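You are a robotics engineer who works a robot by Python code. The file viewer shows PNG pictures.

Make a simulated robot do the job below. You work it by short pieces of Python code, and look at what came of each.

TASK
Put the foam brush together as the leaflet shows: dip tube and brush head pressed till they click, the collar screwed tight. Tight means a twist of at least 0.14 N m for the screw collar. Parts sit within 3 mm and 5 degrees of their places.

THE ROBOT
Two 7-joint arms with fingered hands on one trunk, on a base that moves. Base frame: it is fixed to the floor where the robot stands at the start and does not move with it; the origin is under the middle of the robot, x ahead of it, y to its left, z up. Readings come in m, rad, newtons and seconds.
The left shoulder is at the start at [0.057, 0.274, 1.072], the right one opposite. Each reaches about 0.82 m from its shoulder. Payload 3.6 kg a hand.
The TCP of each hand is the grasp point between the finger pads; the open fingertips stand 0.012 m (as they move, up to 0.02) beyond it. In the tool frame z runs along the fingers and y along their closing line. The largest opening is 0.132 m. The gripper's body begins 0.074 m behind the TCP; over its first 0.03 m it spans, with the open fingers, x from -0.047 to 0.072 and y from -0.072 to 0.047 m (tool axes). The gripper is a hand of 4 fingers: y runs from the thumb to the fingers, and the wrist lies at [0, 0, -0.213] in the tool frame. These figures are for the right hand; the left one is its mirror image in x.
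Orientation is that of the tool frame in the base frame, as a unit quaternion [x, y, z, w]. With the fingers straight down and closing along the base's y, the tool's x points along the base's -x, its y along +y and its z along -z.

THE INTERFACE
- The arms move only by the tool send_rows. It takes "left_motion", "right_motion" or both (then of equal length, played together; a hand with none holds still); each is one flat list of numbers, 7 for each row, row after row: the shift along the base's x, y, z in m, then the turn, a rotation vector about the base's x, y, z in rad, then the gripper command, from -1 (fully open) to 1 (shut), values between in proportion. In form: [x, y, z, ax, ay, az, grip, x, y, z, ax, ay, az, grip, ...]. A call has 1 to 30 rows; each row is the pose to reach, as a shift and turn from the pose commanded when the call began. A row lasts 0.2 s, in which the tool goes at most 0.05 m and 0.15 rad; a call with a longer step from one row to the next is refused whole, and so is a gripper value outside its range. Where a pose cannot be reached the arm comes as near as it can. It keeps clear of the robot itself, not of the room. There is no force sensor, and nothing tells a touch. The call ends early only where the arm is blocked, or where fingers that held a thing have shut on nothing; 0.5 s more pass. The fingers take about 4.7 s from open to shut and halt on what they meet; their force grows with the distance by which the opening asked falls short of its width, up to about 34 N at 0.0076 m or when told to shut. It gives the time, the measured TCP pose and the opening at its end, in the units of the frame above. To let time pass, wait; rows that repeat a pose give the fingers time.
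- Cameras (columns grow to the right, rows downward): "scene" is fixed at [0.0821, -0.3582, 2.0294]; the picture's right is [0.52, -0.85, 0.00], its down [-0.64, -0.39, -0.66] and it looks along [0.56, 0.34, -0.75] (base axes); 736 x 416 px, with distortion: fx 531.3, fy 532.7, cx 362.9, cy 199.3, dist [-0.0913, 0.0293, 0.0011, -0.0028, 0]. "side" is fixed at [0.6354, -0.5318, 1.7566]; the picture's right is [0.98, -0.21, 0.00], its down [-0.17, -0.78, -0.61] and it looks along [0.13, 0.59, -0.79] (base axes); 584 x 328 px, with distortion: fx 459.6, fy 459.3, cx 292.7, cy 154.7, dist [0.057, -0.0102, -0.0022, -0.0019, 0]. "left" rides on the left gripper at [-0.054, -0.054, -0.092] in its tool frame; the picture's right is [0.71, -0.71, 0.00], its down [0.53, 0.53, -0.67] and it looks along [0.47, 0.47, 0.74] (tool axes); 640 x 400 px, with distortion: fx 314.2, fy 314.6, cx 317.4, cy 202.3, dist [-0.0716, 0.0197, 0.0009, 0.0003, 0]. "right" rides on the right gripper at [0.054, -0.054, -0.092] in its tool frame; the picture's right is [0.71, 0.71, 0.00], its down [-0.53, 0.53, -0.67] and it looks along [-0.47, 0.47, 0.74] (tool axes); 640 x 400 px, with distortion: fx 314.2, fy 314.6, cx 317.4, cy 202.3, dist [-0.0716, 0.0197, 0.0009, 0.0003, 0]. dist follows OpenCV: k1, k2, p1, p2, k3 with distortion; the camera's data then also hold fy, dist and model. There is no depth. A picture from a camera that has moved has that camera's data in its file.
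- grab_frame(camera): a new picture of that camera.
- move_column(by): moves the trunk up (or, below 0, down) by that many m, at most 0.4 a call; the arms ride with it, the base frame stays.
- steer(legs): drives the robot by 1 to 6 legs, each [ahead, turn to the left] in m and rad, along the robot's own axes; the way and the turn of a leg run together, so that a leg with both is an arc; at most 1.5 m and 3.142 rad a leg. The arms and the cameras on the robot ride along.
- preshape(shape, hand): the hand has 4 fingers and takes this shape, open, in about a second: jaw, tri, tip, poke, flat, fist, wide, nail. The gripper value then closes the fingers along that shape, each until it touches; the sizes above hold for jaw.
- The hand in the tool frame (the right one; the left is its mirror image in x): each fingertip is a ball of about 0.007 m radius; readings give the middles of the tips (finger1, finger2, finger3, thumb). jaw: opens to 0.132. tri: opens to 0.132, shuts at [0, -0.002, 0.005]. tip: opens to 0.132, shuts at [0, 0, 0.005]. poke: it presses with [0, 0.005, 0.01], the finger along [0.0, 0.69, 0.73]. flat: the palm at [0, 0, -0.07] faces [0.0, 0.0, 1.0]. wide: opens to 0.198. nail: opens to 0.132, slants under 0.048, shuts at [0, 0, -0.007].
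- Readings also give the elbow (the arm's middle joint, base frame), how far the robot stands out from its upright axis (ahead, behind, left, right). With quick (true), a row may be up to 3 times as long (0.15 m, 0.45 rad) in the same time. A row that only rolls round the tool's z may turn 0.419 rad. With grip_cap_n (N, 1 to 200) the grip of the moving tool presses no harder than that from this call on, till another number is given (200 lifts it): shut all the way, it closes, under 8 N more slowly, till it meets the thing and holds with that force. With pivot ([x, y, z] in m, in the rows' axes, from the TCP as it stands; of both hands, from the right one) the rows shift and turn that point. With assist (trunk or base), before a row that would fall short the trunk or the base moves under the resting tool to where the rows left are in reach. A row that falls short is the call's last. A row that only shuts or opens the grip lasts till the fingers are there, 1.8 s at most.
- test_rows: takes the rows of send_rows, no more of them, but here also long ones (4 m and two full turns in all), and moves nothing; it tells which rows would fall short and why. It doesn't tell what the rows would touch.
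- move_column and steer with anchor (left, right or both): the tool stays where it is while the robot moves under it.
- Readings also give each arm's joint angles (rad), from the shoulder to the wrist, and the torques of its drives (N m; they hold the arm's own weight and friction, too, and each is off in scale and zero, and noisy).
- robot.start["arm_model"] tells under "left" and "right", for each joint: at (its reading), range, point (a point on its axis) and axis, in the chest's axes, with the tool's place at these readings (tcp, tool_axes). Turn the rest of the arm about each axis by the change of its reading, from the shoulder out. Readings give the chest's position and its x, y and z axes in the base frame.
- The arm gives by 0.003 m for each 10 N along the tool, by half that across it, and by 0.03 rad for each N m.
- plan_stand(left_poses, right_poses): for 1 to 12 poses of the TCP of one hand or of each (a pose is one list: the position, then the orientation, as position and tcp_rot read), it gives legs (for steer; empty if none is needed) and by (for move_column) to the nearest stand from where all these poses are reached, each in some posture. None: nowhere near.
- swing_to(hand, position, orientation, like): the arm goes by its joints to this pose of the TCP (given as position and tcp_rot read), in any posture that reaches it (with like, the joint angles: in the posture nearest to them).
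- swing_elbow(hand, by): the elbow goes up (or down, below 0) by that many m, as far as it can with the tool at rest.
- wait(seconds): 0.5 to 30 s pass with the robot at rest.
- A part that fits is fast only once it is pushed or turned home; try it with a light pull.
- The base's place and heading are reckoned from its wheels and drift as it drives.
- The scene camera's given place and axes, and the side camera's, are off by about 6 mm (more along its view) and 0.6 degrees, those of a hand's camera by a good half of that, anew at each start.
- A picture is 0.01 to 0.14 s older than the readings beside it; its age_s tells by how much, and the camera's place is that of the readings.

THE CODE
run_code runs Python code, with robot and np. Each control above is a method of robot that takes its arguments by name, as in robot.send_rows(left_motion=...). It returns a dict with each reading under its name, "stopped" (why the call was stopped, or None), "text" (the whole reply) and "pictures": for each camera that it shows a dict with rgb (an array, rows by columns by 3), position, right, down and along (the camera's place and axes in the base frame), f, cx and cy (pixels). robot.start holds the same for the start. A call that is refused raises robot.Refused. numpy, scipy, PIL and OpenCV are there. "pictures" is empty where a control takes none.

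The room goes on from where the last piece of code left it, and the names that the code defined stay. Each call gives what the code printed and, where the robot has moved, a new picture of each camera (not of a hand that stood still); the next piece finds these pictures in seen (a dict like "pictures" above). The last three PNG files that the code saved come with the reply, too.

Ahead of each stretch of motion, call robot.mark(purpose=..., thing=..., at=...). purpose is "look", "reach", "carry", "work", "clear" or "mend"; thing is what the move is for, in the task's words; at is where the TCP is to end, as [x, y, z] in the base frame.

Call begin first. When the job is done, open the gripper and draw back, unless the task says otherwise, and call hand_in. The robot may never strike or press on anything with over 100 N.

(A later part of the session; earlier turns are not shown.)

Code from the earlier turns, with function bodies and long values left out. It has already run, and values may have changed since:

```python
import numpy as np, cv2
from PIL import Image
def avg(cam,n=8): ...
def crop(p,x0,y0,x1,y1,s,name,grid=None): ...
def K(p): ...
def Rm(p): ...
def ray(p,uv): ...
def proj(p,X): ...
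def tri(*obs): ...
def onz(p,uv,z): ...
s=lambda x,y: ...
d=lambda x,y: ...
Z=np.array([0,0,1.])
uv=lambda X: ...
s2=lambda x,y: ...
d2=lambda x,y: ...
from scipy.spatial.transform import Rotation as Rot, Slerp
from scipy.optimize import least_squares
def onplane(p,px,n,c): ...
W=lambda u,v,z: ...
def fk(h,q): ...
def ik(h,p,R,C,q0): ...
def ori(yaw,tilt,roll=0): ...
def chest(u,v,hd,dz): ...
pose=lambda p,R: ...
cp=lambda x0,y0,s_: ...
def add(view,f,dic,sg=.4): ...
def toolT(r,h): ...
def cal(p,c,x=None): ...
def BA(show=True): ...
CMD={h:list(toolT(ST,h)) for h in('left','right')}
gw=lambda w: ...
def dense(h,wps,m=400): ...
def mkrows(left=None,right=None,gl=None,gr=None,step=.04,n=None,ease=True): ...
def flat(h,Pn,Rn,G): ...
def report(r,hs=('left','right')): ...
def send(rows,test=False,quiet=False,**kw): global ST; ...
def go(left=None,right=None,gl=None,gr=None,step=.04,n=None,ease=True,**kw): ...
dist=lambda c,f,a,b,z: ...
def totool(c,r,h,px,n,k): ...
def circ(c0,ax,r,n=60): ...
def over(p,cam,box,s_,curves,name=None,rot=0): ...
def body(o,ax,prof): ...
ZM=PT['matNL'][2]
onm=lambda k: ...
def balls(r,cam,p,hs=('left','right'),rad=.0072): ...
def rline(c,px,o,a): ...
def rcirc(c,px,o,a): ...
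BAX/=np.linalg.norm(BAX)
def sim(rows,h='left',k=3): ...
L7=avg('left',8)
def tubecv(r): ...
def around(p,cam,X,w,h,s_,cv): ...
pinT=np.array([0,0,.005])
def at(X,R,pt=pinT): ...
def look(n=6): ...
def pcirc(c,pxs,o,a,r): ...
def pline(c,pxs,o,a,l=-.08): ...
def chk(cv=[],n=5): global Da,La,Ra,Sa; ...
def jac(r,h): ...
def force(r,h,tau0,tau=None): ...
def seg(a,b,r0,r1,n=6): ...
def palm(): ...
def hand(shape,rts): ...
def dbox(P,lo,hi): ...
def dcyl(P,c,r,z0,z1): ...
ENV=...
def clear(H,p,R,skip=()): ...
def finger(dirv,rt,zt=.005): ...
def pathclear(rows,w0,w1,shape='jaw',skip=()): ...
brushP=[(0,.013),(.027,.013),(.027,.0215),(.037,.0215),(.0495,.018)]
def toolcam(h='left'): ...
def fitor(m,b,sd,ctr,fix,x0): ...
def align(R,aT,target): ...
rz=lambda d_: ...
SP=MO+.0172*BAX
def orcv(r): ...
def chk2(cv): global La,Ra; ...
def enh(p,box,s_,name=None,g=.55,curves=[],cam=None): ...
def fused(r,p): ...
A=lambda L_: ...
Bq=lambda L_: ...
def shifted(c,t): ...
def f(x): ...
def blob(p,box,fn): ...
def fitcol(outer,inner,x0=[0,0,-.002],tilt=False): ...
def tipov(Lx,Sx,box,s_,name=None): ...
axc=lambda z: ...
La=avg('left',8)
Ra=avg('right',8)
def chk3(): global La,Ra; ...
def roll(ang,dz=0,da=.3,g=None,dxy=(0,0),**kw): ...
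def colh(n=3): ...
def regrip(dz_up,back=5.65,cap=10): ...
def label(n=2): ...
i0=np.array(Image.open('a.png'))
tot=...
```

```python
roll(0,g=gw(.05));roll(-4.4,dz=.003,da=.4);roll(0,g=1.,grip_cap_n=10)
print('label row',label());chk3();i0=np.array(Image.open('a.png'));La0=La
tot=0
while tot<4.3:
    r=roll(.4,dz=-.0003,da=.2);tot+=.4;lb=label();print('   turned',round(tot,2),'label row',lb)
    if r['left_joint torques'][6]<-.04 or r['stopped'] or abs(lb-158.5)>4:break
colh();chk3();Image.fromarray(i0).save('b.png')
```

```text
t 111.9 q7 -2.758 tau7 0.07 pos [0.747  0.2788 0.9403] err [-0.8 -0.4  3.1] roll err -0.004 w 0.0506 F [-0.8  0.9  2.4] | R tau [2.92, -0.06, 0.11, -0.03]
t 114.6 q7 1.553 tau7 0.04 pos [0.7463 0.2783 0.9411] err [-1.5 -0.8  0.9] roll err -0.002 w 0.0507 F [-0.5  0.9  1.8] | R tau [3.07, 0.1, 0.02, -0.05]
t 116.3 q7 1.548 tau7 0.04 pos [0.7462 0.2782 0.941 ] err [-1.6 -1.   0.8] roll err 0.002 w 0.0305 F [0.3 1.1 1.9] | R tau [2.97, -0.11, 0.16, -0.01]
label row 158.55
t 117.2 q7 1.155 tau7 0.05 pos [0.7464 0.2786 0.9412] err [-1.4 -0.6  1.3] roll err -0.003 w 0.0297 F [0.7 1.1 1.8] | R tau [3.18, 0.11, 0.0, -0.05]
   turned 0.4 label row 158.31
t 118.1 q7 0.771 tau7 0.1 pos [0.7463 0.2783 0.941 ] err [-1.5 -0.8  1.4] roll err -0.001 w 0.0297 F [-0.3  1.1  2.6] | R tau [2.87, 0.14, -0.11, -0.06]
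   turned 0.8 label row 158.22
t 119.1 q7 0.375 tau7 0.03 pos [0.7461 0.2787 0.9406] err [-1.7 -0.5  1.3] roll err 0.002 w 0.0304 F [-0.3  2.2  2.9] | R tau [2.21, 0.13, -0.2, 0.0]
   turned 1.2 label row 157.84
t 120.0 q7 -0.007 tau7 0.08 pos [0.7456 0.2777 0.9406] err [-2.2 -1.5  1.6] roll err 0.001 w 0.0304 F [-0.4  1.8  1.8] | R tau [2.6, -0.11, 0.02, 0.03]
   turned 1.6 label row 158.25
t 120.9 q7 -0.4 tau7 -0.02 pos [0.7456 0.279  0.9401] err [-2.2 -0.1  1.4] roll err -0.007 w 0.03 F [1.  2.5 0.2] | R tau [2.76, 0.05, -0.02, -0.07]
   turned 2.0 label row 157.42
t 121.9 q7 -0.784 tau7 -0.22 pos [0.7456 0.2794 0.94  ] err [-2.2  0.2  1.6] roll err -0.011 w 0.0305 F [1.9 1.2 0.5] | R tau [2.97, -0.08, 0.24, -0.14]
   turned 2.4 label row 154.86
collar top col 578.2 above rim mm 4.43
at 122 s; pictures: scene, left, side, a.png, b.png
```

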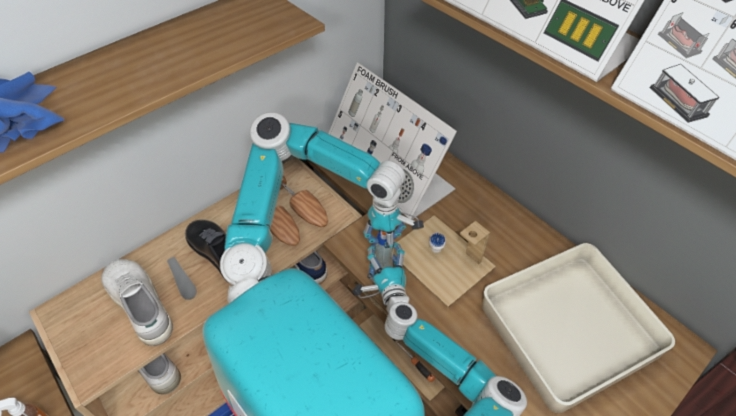

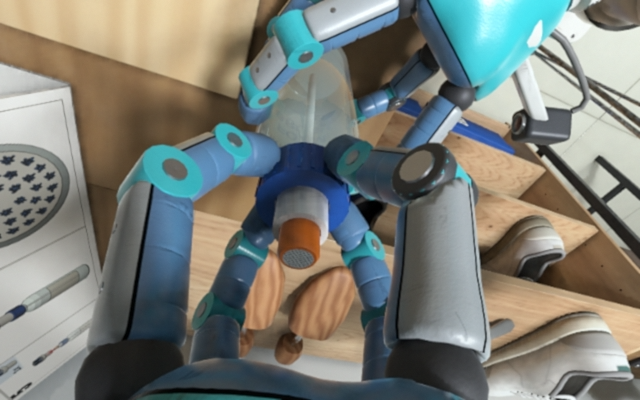

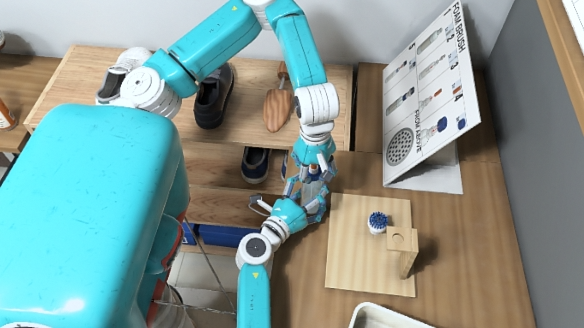

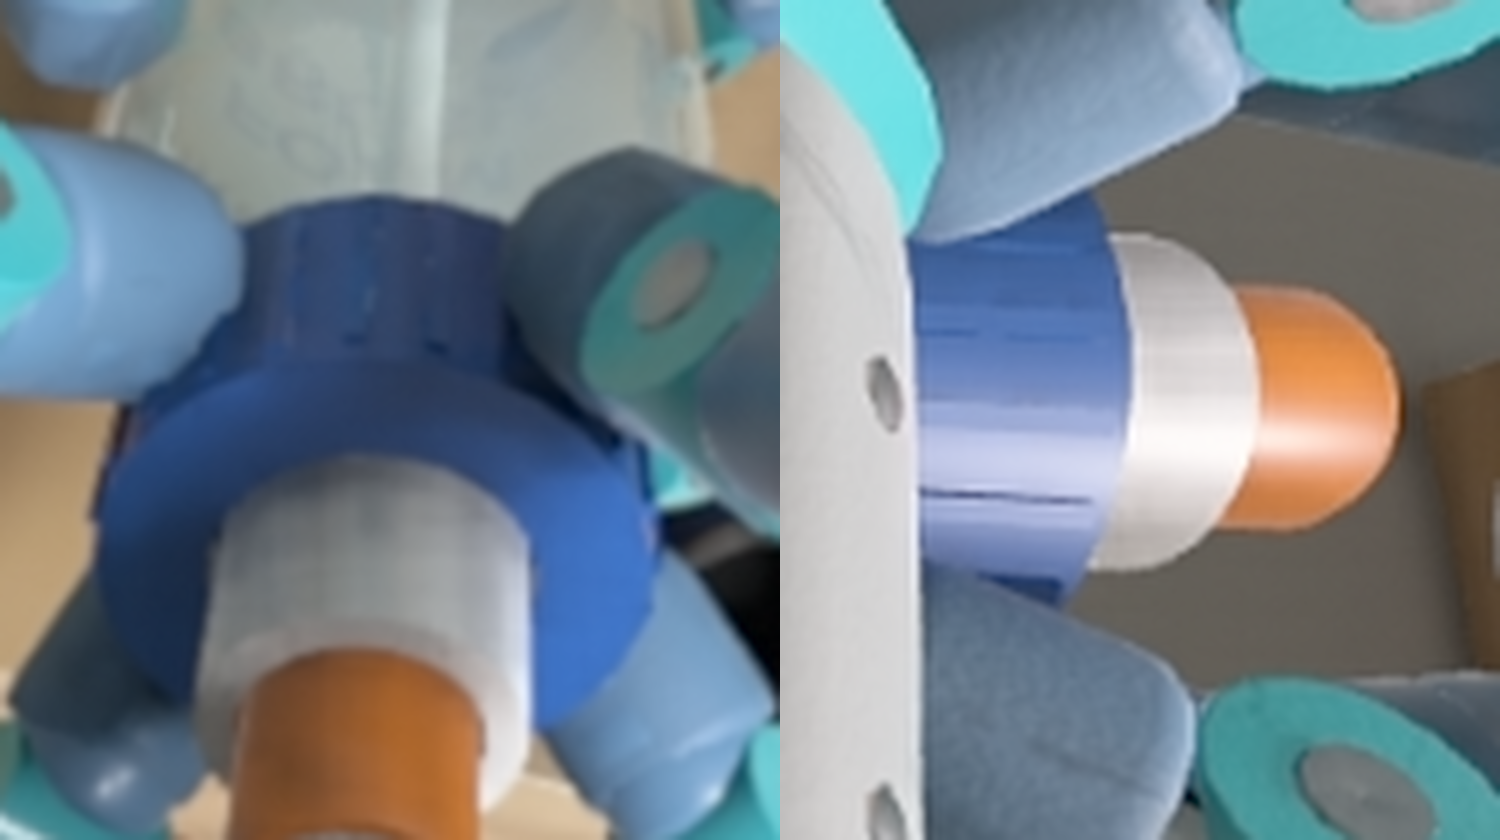

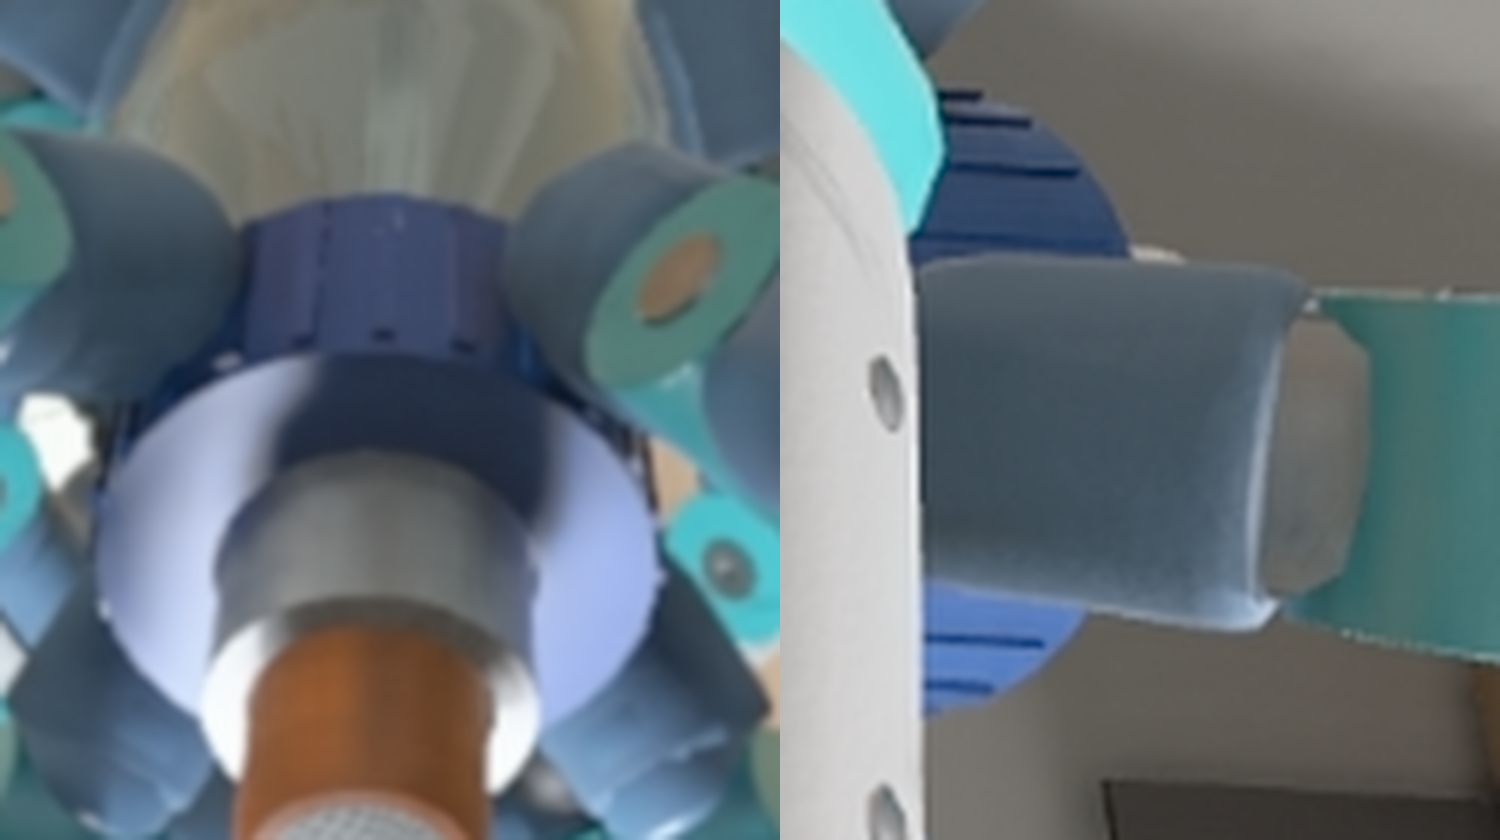

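```python
r=robot.wait(seconds=.5);print('tau7',r['left_joint torques'][6]);ST=r
ENV.pop('collar')
BR=W(.8995,.2258,ZM+.0325)
H=hand('jaw',[.028,.038])
for rl in range(-150,61,15):
    R=ori(0,0,rl);cc=clear(H,BR-R@pinT,R,('brush','mat','table','tray'));c2=clear(H,BR-R@pinT+.05*Z,R,('brush','mat','table','tray'));print(rl,cc,c2['plate'])
R=CMD['left'][1];c_=uv(R@[-1,-1,0]);print('cam azimuth now',np.degrees(np.arctan2(c_[1],c_[0])))
cr=cal(Ra,'right')
over(Ra,'right',(230,275,330,360),9,body(W(.8995,.2258,ZM),Z,brushP),'a.png');over(L7,'left',(490,110,640,260),6,body(W(.8995,.2258,ZM),Z,brushP),'b.png');
```

```text
tau7 -0.15
-150 {'plate': 0.0174, 'post': 0.0266, 'bottle': 0.0738, 'rhand': 0.0655} 0.0232
-135 {'plate': 0.0164, 'post': 0.0191, 'bottle': 0.0798, 'rhand': 0.0721} 0.0154
-120 {'plate': 0.0165, 'post': 0.0201, 'bottle': 0.0891, 'rhand': 0.0788} 0.0072
-105 {'plate': 0.0174, 'post': 0.0291, 'bottle': 0.0852, 'rhand': 0.0703} 0.002
-90 {'plate': 0.0164, 'post': 0.0348, 'bottle': 0.0768, 'rhand': 0.0647} 0.0007
-75 {'plate': 0.0165, 'post': 0.0353, 'bottle': 0.0727, 'rhand': 0.0627} 0.01
-60 {'plate': 0.0174, 'post': 0.0266, 'bottle': 0.0738, 'rhand': 0.0655} 0.0232
-45 {'plate': 0.0164, 'post': 0.0191, 'bottle': 0.0798, 'rhand': 0.0721} 0.0154
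-30 {'plate': 0.0165, 'post': 0.0201, 'bottle': 0.0891, 'rhand': 0.0788} 0.0072
-15 {'plate': -0.0004, 'post': -0.0004, 'bottle': 0.0852, 'rhand': 0.0703} 0.002
0 {'plate': -0.0208, 'post': -0.0208, 'bottle': 0.0768, 'rhand': 0.0647} 0.0007
15 {'plate': -0.0237, 'post': -0.0149, 'bottle': 0.0727, 'rhand': 0.0627} 0.01
30 {'plate': -0.0237, 'post': 0.0055, 'bottle': 0.0738, 'rhand': 0.0655} 0.0232
45 {'plate': -0.0211, 'post': 0.0191, 'bottle': 0.0798, 'rhand': 0.0721} 0.0154
60 {'plate': 0.0009, 'post': 0.0201, 'bottle': 0.0891, 'rhand': 0.0788} 0.0072
cam azimuth now -70.22259187845943
at 122 s; pictures: scene, side, a.png, b.png
```

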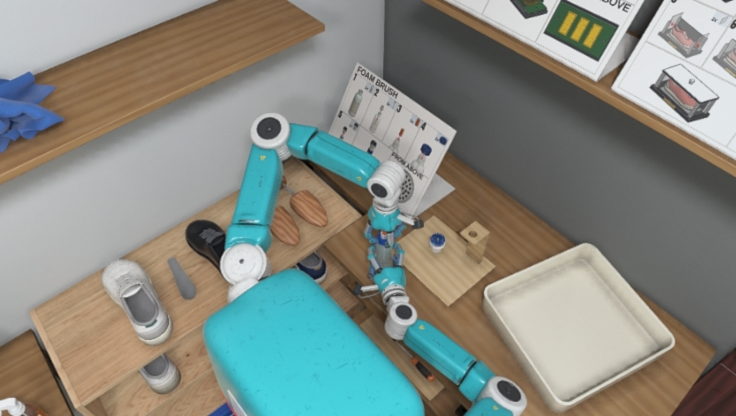

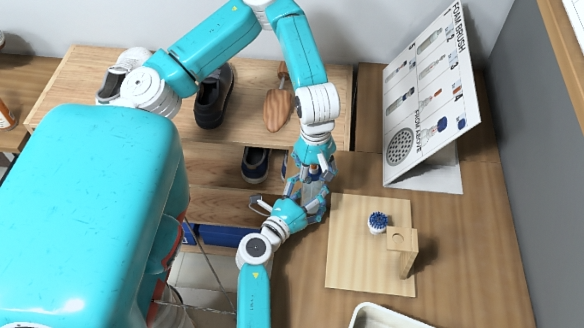

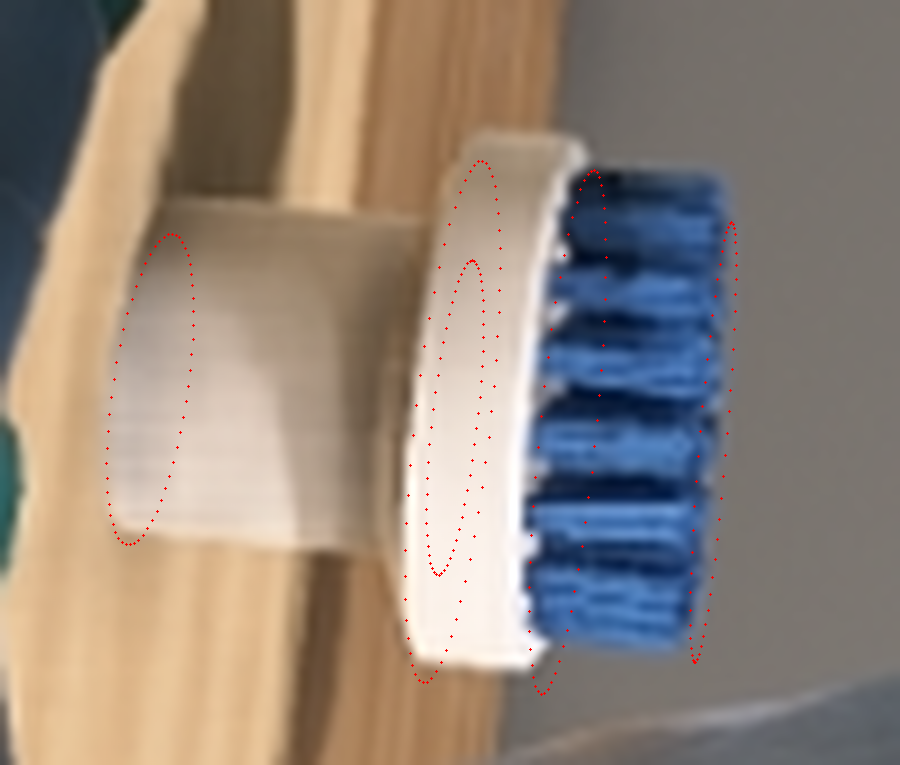

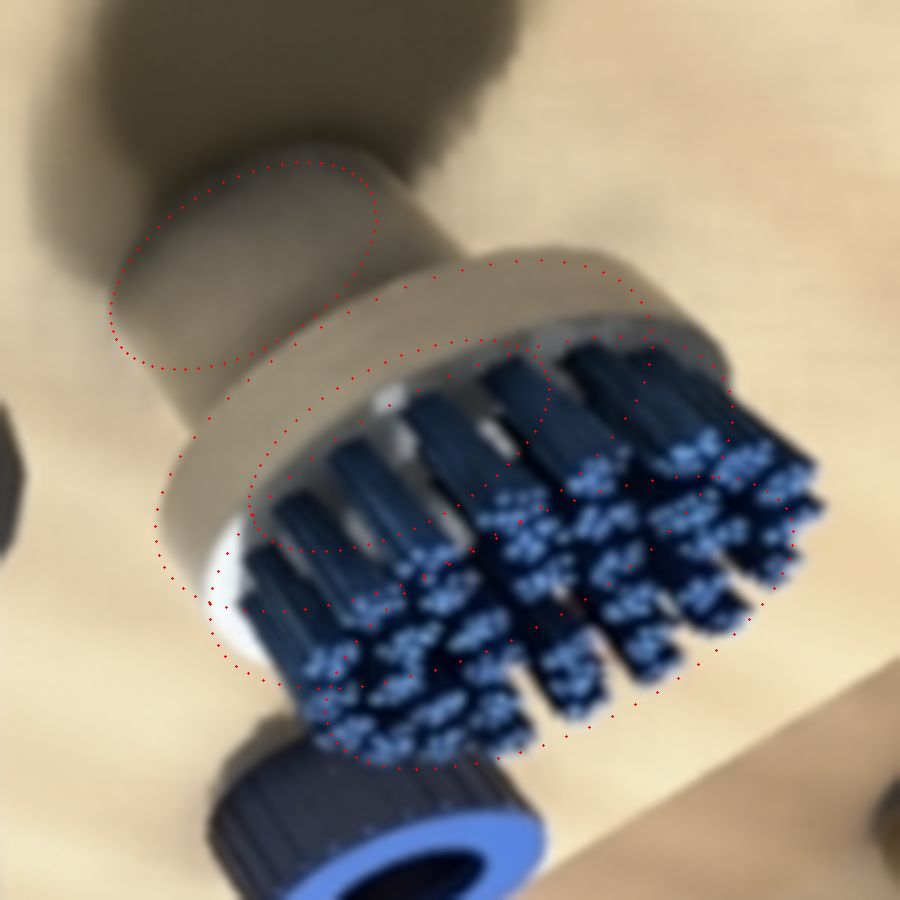

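```python
r=roll(.14,da=.14);print(label());colh()
Rbr=ori(0,0,-55);BIAS=W(-.0015,-.0005,.0017)
BR=W(.899,.227,ZM+.0325);gB=BR-Rbr@pinT-BIAS
p0,R0_=CMD['left'][0].copy(),CMD['left'][1].copy();sl=Slerp([0,1],Rot.from_matrix([R0_,Rbr]))
lw=[(p0+.055*Z,sl(.15).as_matrix()),(W(.84,.258,.985),sl(.85).as_matrix()),(gB+W(-.005,.003,.06),Rbr),(gB+.03*Z,Rbr),(gB,Rbr)]
rows=mkrows(lw,gl=gw(.06),step=.04);pathclear(rows,.05,.06,skip=('mat','table','tray'))
```

```text
t 123.1 q7 -0.93 tau7 -0.18 pos [0.7457 0.2791 0.9399] err [-2.1 -0.1  1.5] roll err -0.009 w 0.0305 F [1.9 0.8 0. ] | R tau [3.29, 0.12, 0.52, -0.11]
154.73
collar top col 578.5 above rim mm 4.53
0 [0.748 0.279 0.953] 0.056 [('bottle', 0.0124), ('rhand', 0.0332)]
1 [0.748 0.279 0.981] 0.06 [('bottle', 0.0154), ('rhand', 0.0585)]
2 [0.748 0.279 0.993] 0.06 [('bottle', 0.021), ('rhand', 0.068)]
3 [0.75  0.279 0.993] 0.06 [('bottle', 0.019), ('rhand', 0.066)]
4 [0.756 0.278 0.993] 0.06 [('bottle', 0.0151), ('rhand', 0.064)]
5 [0.764 0.276 0.993] 0.06 [('bottle', 0.011), ('rhand', 0.0631)]
6 [0.774 0.274 0.992] 0.06 [('bottle', 0.0092), ('rhand', 0.0644)]
7 [0.786 0.272 0.991] 0.06 [('bottle', 0.009), ('rhand', 0.0672)]
8 [0.8   0.269 0.99 ] 0.06 [('bottle', 0.0153), ('rhand', 0.0633)]
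9 [0.814 0.265 0.988] 0.06 [('bottle', 0.0288), ('rhand', 0.0626)]
10 [0.829 0.261 0.987] 0.06 [('bottle', 0.0407), ('rhand', 0.0659)]
11 [0.846 0.256 0.982] 0.06 [('bottle', 0.0513), ('rhand', 0.0727)]
12 [0.87  0.244 0.954] 0.06 [('plate', 0.0483), ('bottle', 0.0628)]
13 [0.889 0.234 0.92 ] 0.06 [('plate', 0.0315), ('post', 0.0362)]
14 [0.9   0.228 0.882] 0.06 [('brush', 0.0189), ('post', 0.0255)]
15 [0.9   0.227 0.856] 0.06 [('brush', 0.0079), ('plate', 0.0184)]
16 [0.9   0.227 0.843] 0.06 [('brush', 0.0063), ('plate', 0.0184)]
at 123 s; pictures: scene, left, side
```

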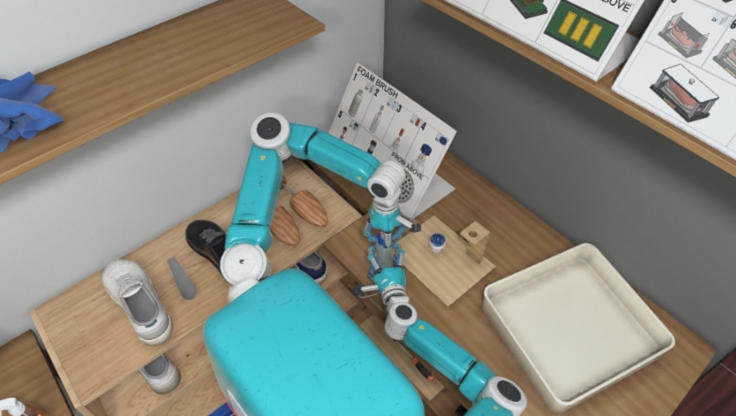

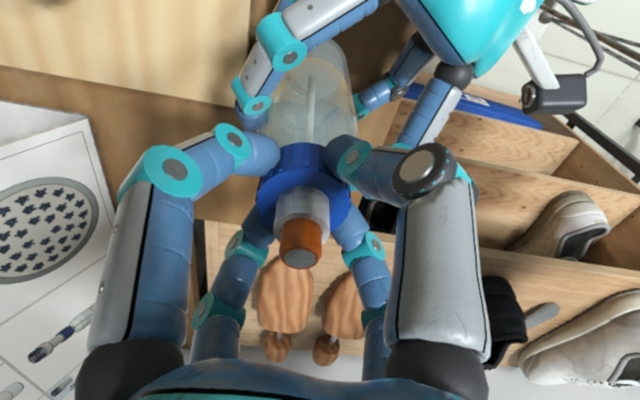

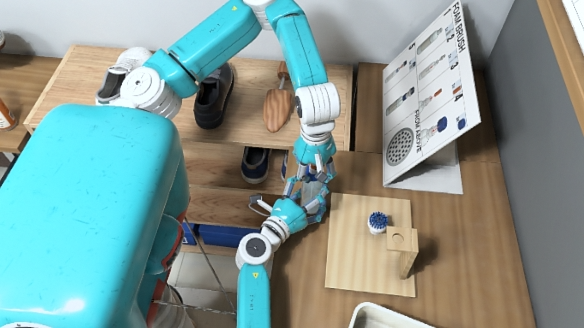

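```python
robot.mark(purpose="clear",thing="screw collar",at=list(map(float,p0+.06*Z)))
roll(0,g=gw(.048))
L18=avg('left',8);R18=avg('right',8);ST18=ST;print(label());colh()
robot.mark(purpose="reach",thing="brush head",at=list(map(float,gB)))
lw=[(p0+.06*Z,sl(.15).as_matrix()),(W(.84,.258,.99),sl(.85).as_matrix()),(gB+W(-.005,.003,.06),Rbr),(gB+.03*Z,Rbr),(gB,Rbr)]
r=go(lw,gl=gw(.062),step=.04)
L19=avg('left',8);R19=avg('right',8);ST19=ST
brushP=[(0,.0135),(.027,.0218),(.0365,.0218),(.049,.0185)]
cv=body(W(.899,.227,ZM),Z,brushP)
enh(L19,(190,90,420,280),5,'a.png',g=.85,curves=cv,cam=fused(ST,L19));over(R19,'right',(220,250,360,375),7,cv+balls(ST,'right',R19,['left']),'b.png',rot=1);
```

```text
t 124.6 q7 -0.939 tau7 0.06 pos [0.7473 0.2785 0.9396] err [-0.5 -0.7  1.2] roll err -0.002 w 0.048 F [-0.3  0.4  1.7] | R tau [2.98, 0.07, 0.1, -0.03]
158.22
collar top col 578.8 above rim mm 4.62
t 128.7 stopped None chest [0.3642, -0.0552, 1.0476]
left uvz [0.8988 0.226  0.8461] err mm [-1.7 -1.5  3.5] rot err [-0.003  0.     0.004] w 0.0614 
  q [1.796, 0.712, -1.731, 1.318, -1.222, 1.274, 0.26] tau [15.92, 3.72, 3.61, -1.7, -0.3, -0.03, 0.07] elbow [0.7  0.42 1.14] 
  tips [[-0.0374, 0.0006, 0.0051], [0.0006, 0.0377, 0.0062], [0.0371, -0.0003, 0.006], [-0.0009, -0.0378, 0.0058]]
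at 129 s; pictures: scene, left, side, a.png, b.png
```

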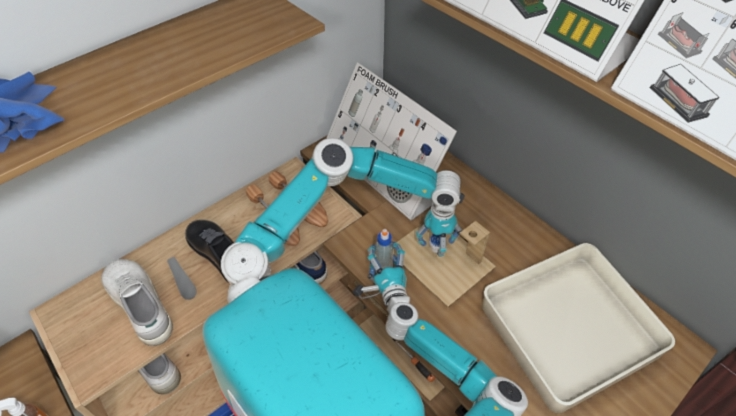

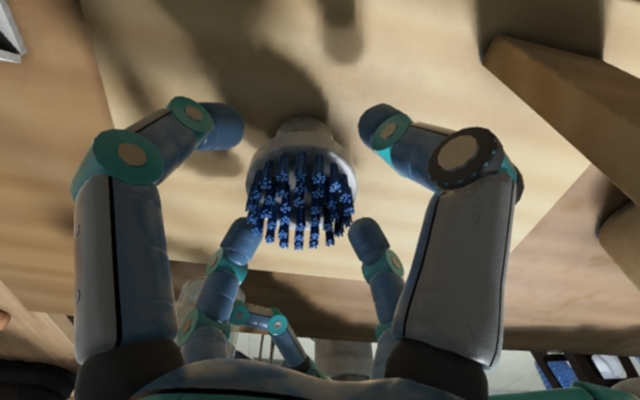

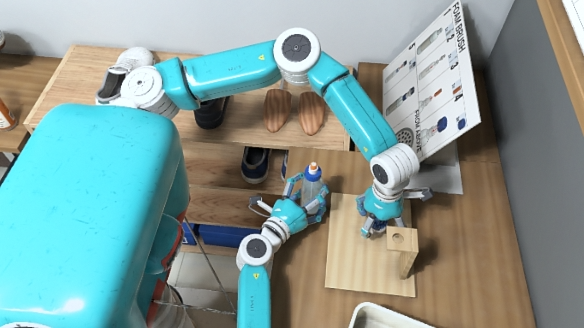

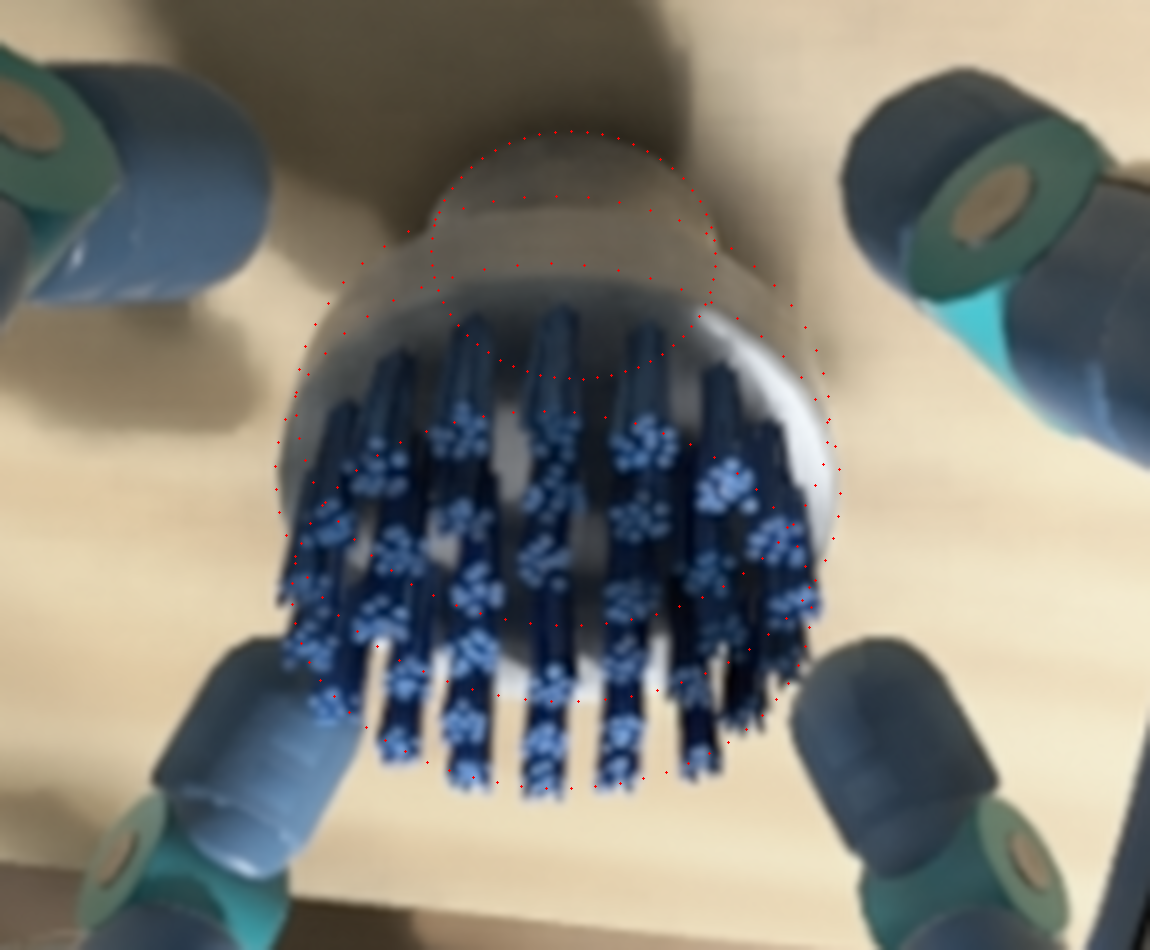

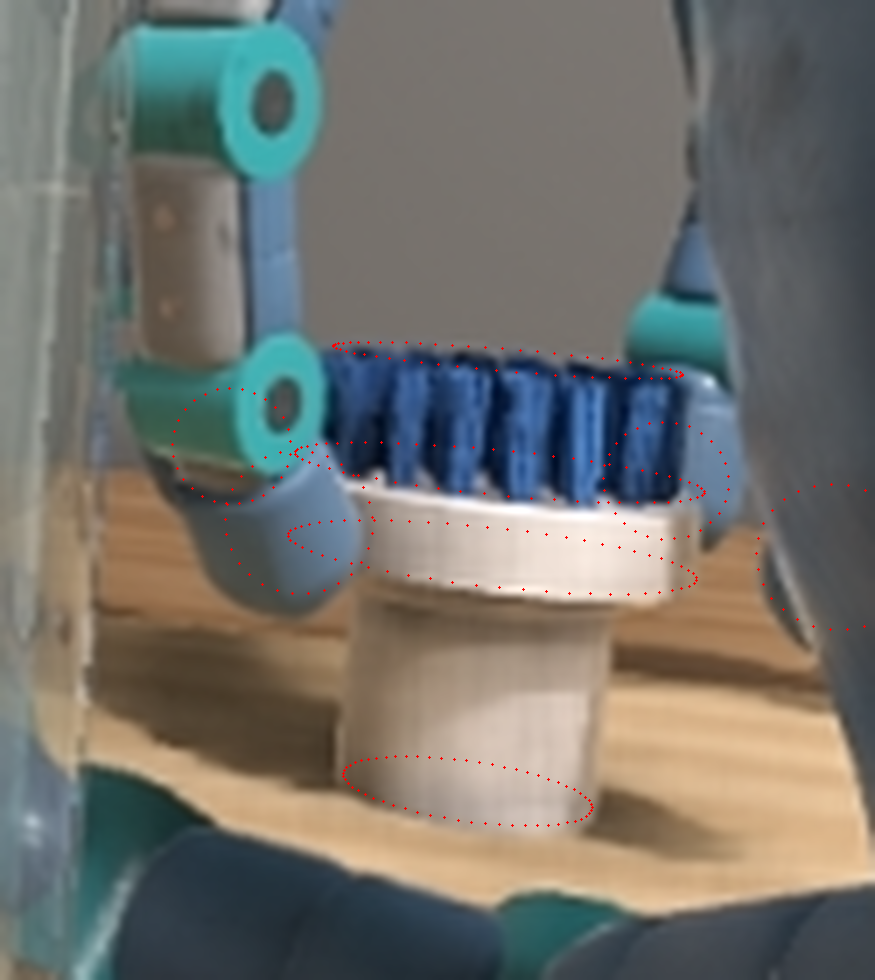

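```python
r=go([tuple(CMD['left'])],gl=1.,n=1,grip_cap_n=14)
L20=avg('left',8);R20=avg('right',8);ST20=ST
enh(L20,(210,100,400,270),6,'a.png',g=.8,curves=cv,cam=fused(ST,L20));over(R20,'right',(220,250,360,375),7,cv,'b.png',rot=1);enh(R20,(540,135,640,285),7,'c.png',g=.9);
```

```text
t 130.6 stopped None chest [0.3643, -0.0553, 1.0475]
left uvz [0.8987 0.2262 0.8463] err mm [-1.8 -1.3  3.7] rot err [-0.003  0.     0.004] w 0.0394 
  q [1.796, 0.714, -1.731, 1.318, -1.222, 1.274, 0.26] tau [16.3, 3.43, 3.45, -1.85, -0.25, 0.05, 0.08] elbow [0.7  0.42 1.14] 
  tips [[-0.0262, 0.0002, 0.0048], [-0.0002, 0.0253, 0.0051], [0.0244, -0.0002, 0.005], [0.0003, -0.0258, 0.0054]]
at 131 s; pictures: scene, left, side, a.png, b.png, c.png
```

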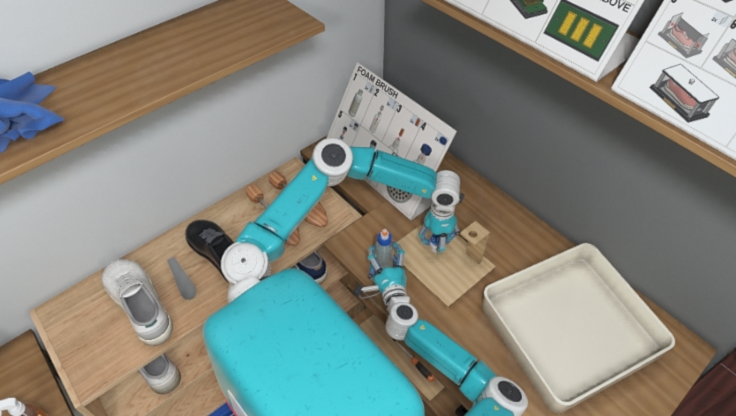

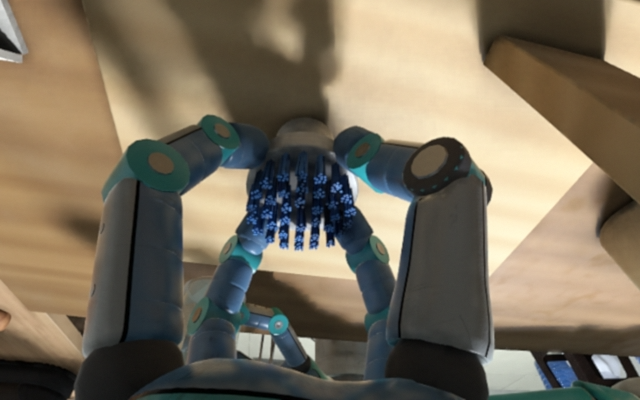

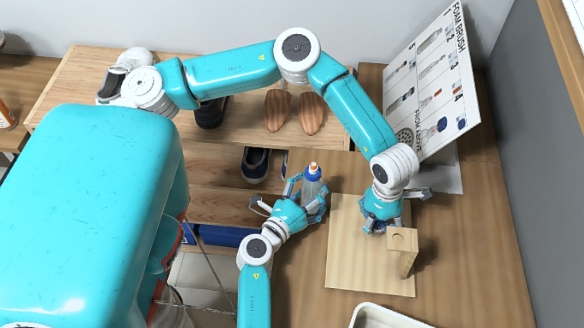

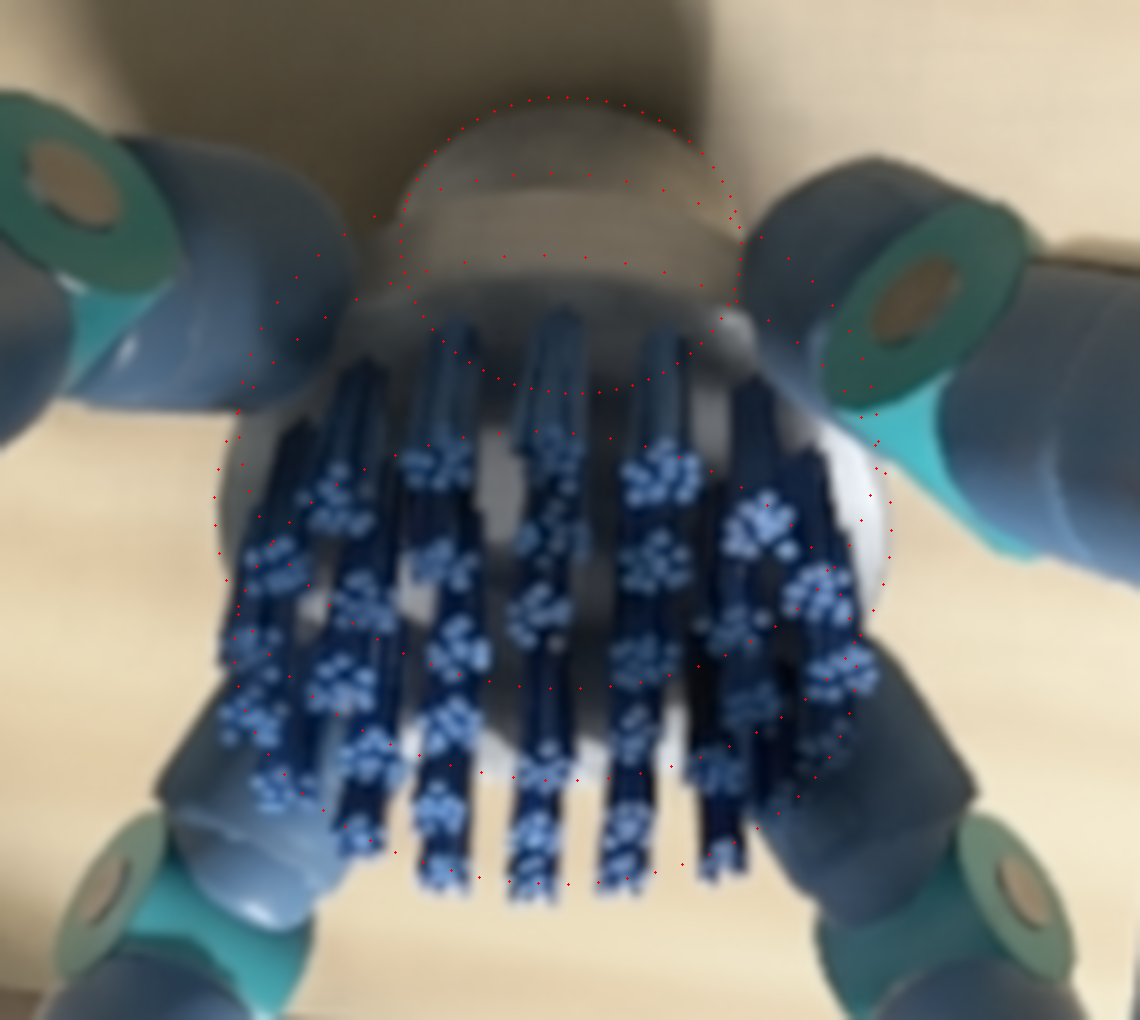

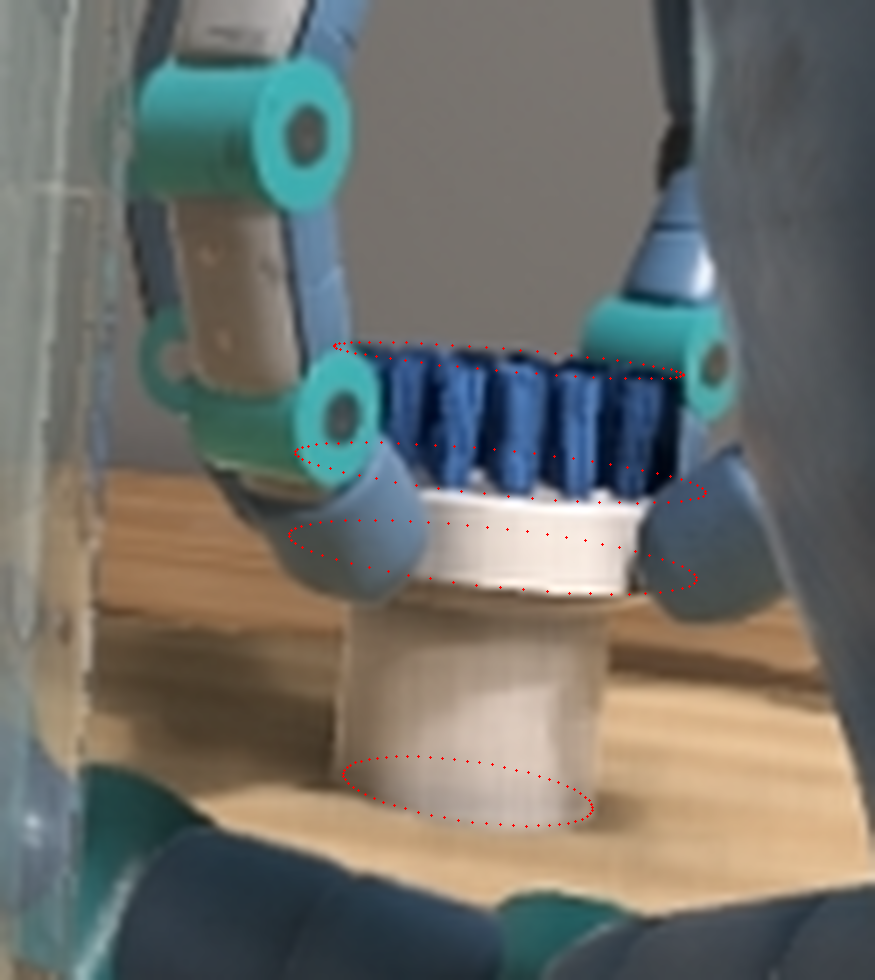

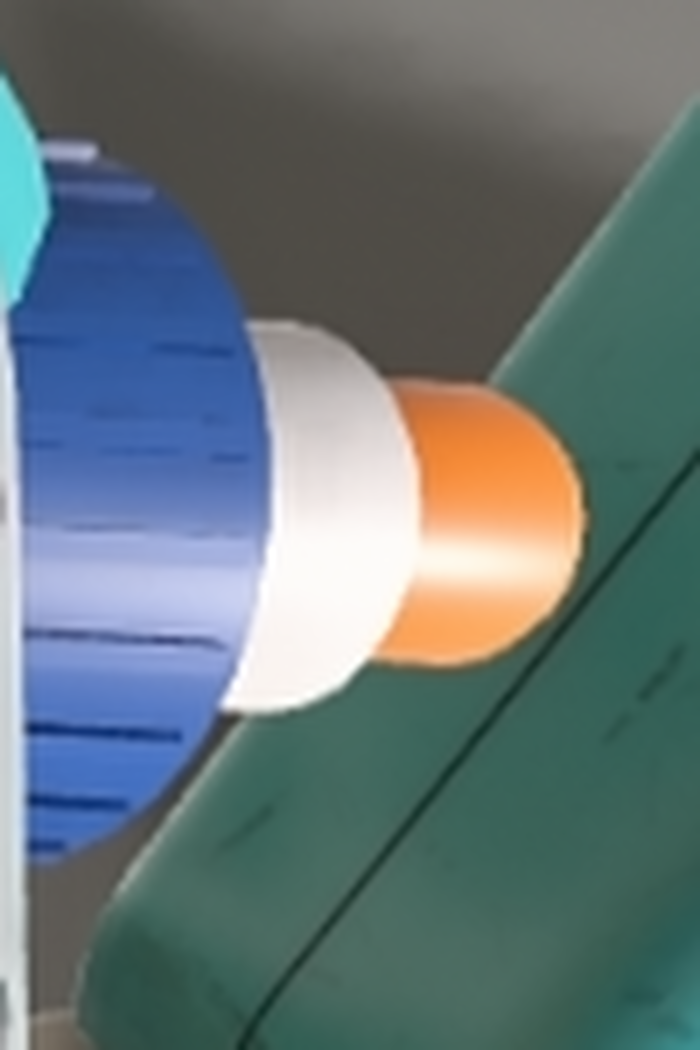

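```python
Rb2=align(ori(0,0,18),np.array([0,0,-1.]),BAX);brT=np.array([-.0005,.0003,.039])
pB=axc(.972-.0017)-Rb2@brT
p0=CMD['left'][0].copy();sl=Slerp([0,1],Rot.from_matrix([Rbr,Rb2]))
lw=[(p0+W(-.002,.002,.04),Rbr),(W(.865,.25,.98),sl(.25).as_matrix()),(pB+W(.02,-.004,.02),sl(.92).as_matrix()),(pB+.01*Z,Rb2),(pB,Rb2)]
rows=mkrows(lw,step=.038)
mn=[min(clear(hand('jaw',[.026]),p,R,('brush',)).values()) for p,R in zip(rows['left'][0],rows['left'][1].as_matrix())];print(mn);assert min(mn)>.01
robot.mark(purpose="carry",thing="brush head",at=list(map(float,pB-.026*Z)))
r=send(rows)
La=avg('left',8);Ra=avg('right',8)
enh(La,(245,70,365,200),8,'a.png',g=.8);enh(Ra,(540,135,640,285),7,'b.png',g=.8);
```

```text
[0.0188, 0.0284, 0.0318, 0.0501, 0.0681, 0.0714, 0.0623, 0.0545, 0.0491, 0.0458, 0.0448, 0.046, 0.046, 0.0392, 0.0284]
t 134.1 stopped None chest [0.3642, -0.0553, 1.0471]
left uvz [0.7443 0.2758 1.0098] err mm [-2.7 -2.1  0.5] rot err [ 0.004  0.001 -0.002] w 0.0394 
  q [2.002, 1.196, -1.452, 1.969, -1.091, 1.566, -0.721] tau [11.3, 1.13, 3.67, -2.55, -0.05, 0.15, 0.1] elbow [0.6  0.53 1.21] 
  tips [[-0.0262, 0.0002, 0.0048], [-0.0002, 0.0253, 0.0051], [0.0244, -0.0002, 0.005], [-0.0002, -0.0246, 0.0042]]
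at 134 s; pictures: scene, left, side, a.png, b.png
```

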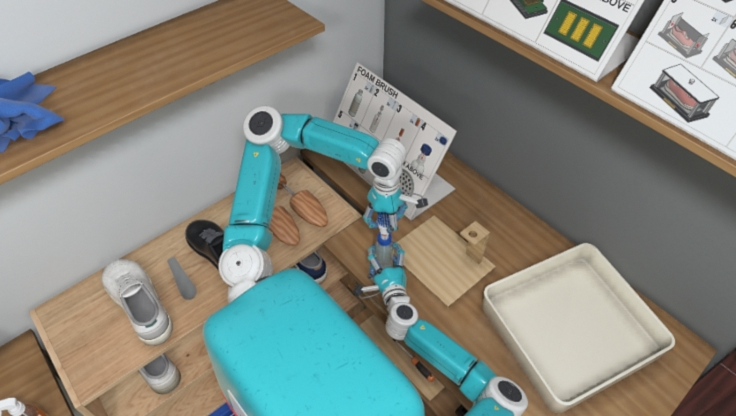

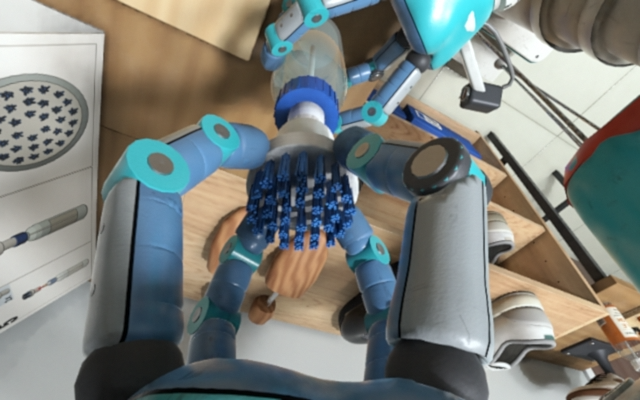

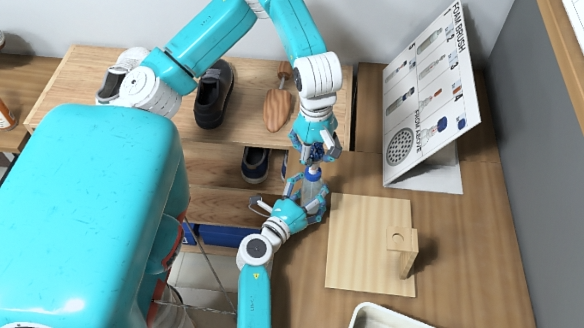

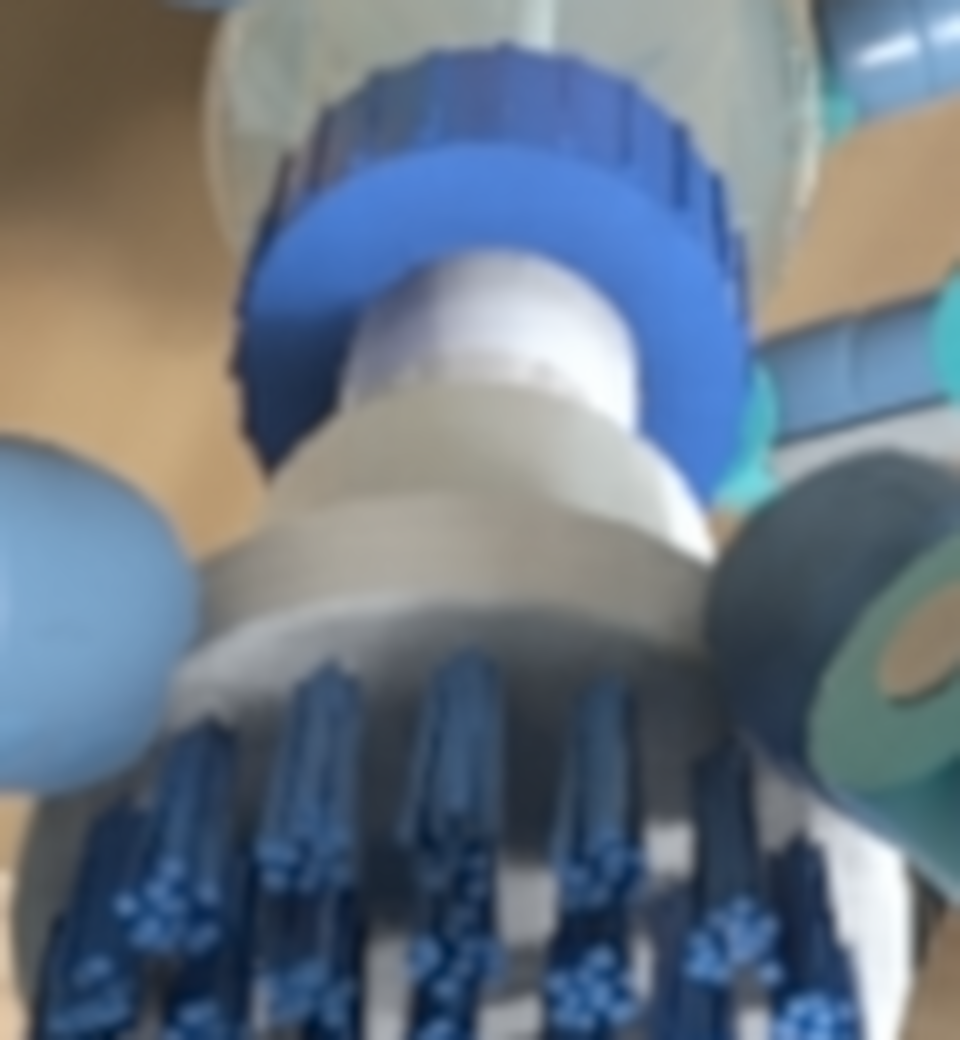

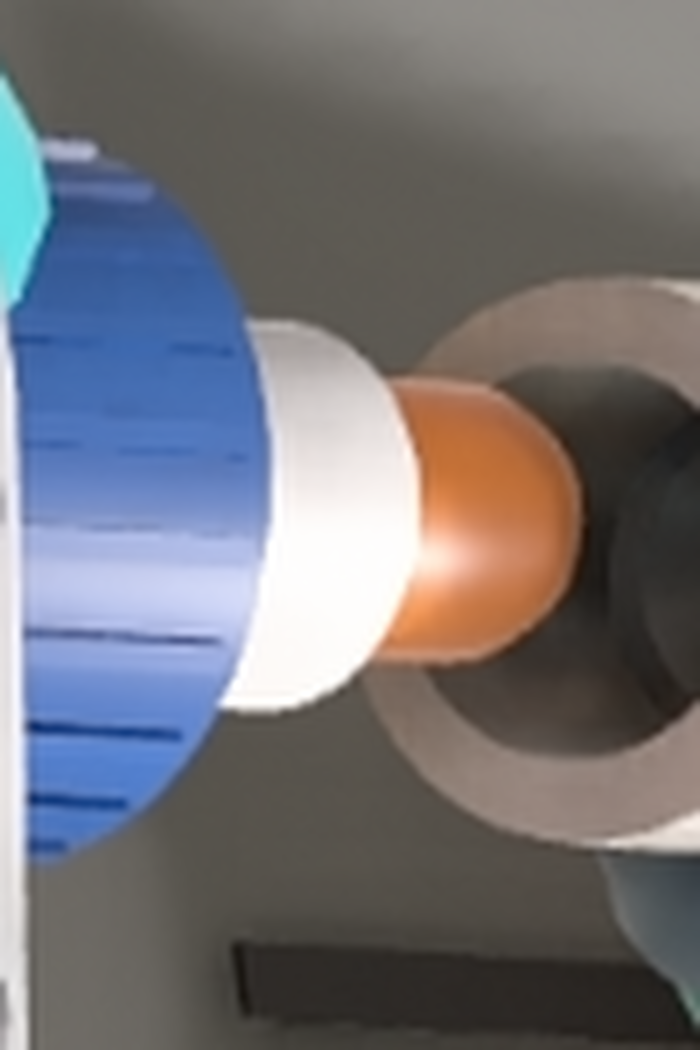

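```python
fA=cp(245,70,8);fB=cp(540,135,7)
A=lambda L_:[fA(*a) for a in L_];Bq=lambda L_:[fB(*a) for a in L_]
cl=fused(ST,La);cr=cal(Ra,'right')
coL=A([(243,380),(262,275),(330,195),(420,150),(500,141),(600,165),(690,235),(745,345),(742,440)]);spbL=A([(360,318),(410,268),(490,246),(570,275),(625,345)])
spR=Bq([(290,320),(350,350),(400,420),(422,505),(405,610),(350,688),(270,714)]);coR=Bq([(160,190),(235,295),(272,470),(255,620),(200,750),(110,845)])
stL=A([(275,482),(330,425),(400,388),(490,377),(580,400),(650,450),(700,520)]);dtL=A([(175,680),(280,620),(400,596),(560,603),(680,650),(15,900),(35,815),(885,830),(915,940)])
dbL=A([(210,560),(320,510),(470,490),(620,522),(700,560)])
stR=Bq([(430,358),(510,300),(610,275),(690,296),(375,700),(440,795),(530,840),(620,846),(690,820)]);inR=Bq([(520,380),(600,364),(690,395),(440,690),(500,742),(580,757),(680,718)])
def fitbrush(cl,cr,coL,spbL,spR,coR,stL,dtL,dbL,stR,inR,z0):
    def f(x):
        c1=shifted(cl,x[0:3]);c2=shifted(cr,x[3:6]);b=SP+W(*x[6:9]);a=W(x[9],x[10],1);a/=np.linalg.norm(a);rs,ri,rd,h1,h2,hc=x[11:17]
        return np.r_[pcirc(c1,coL,SP-BAX*hc,BAX,.0175),pcirc(c1,spbL,SP-BAX*hc,BAX,.010),pcirc(c2,spR,SP,BAX,.0098),pcirc(c2,coR,SP-BAX*hc,BAX,.0175),
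          pcirc(c1,stL,b,a,rs),pcirc(c1,dtL,b+a*h2,a,rd),pcirc(c1,dbL,b+a*h1,a,rd),pcirc(c2,stR,b,a,rs),pcirc(c2,inR,b,a,ri),x[:6]/.0015,(h1-.027)/.0004,(h2-.0365)/.0004,(rd-.0215)/.0003]
    r_=least_squares(f,np.r_[np.zeros(6),0,0,z0,0,0,.014,.0099,.0215,.027,.0365,.0127],x_scale=[.001]*9+[.05]*2+[.001]*6);x=r_.x
    print('cams',x[:6],'bottom',x[6:9],'axis',x[9:11],'dims',x[11:],'rms',np.sqrt((r_.fun**2).mean()));return x
xb=fitbrush(cl,cr,coL,spbL,spR,coR,stL,dtL,dbL,stR,inR,.014)
```

```text
cams [ 0.0022  0.0011  0.0003  0.0019  0.0002 -0.0002] bottom [ 0.0002 -0.0009  0.0154] axis [-0.0128 -0.0211] dims [0.0142 0.01   0.0216 0.0272 0.0364 0.0127] rms 0.48799927820057765
at 134 s; pictures: none, as the robot has not moved
```

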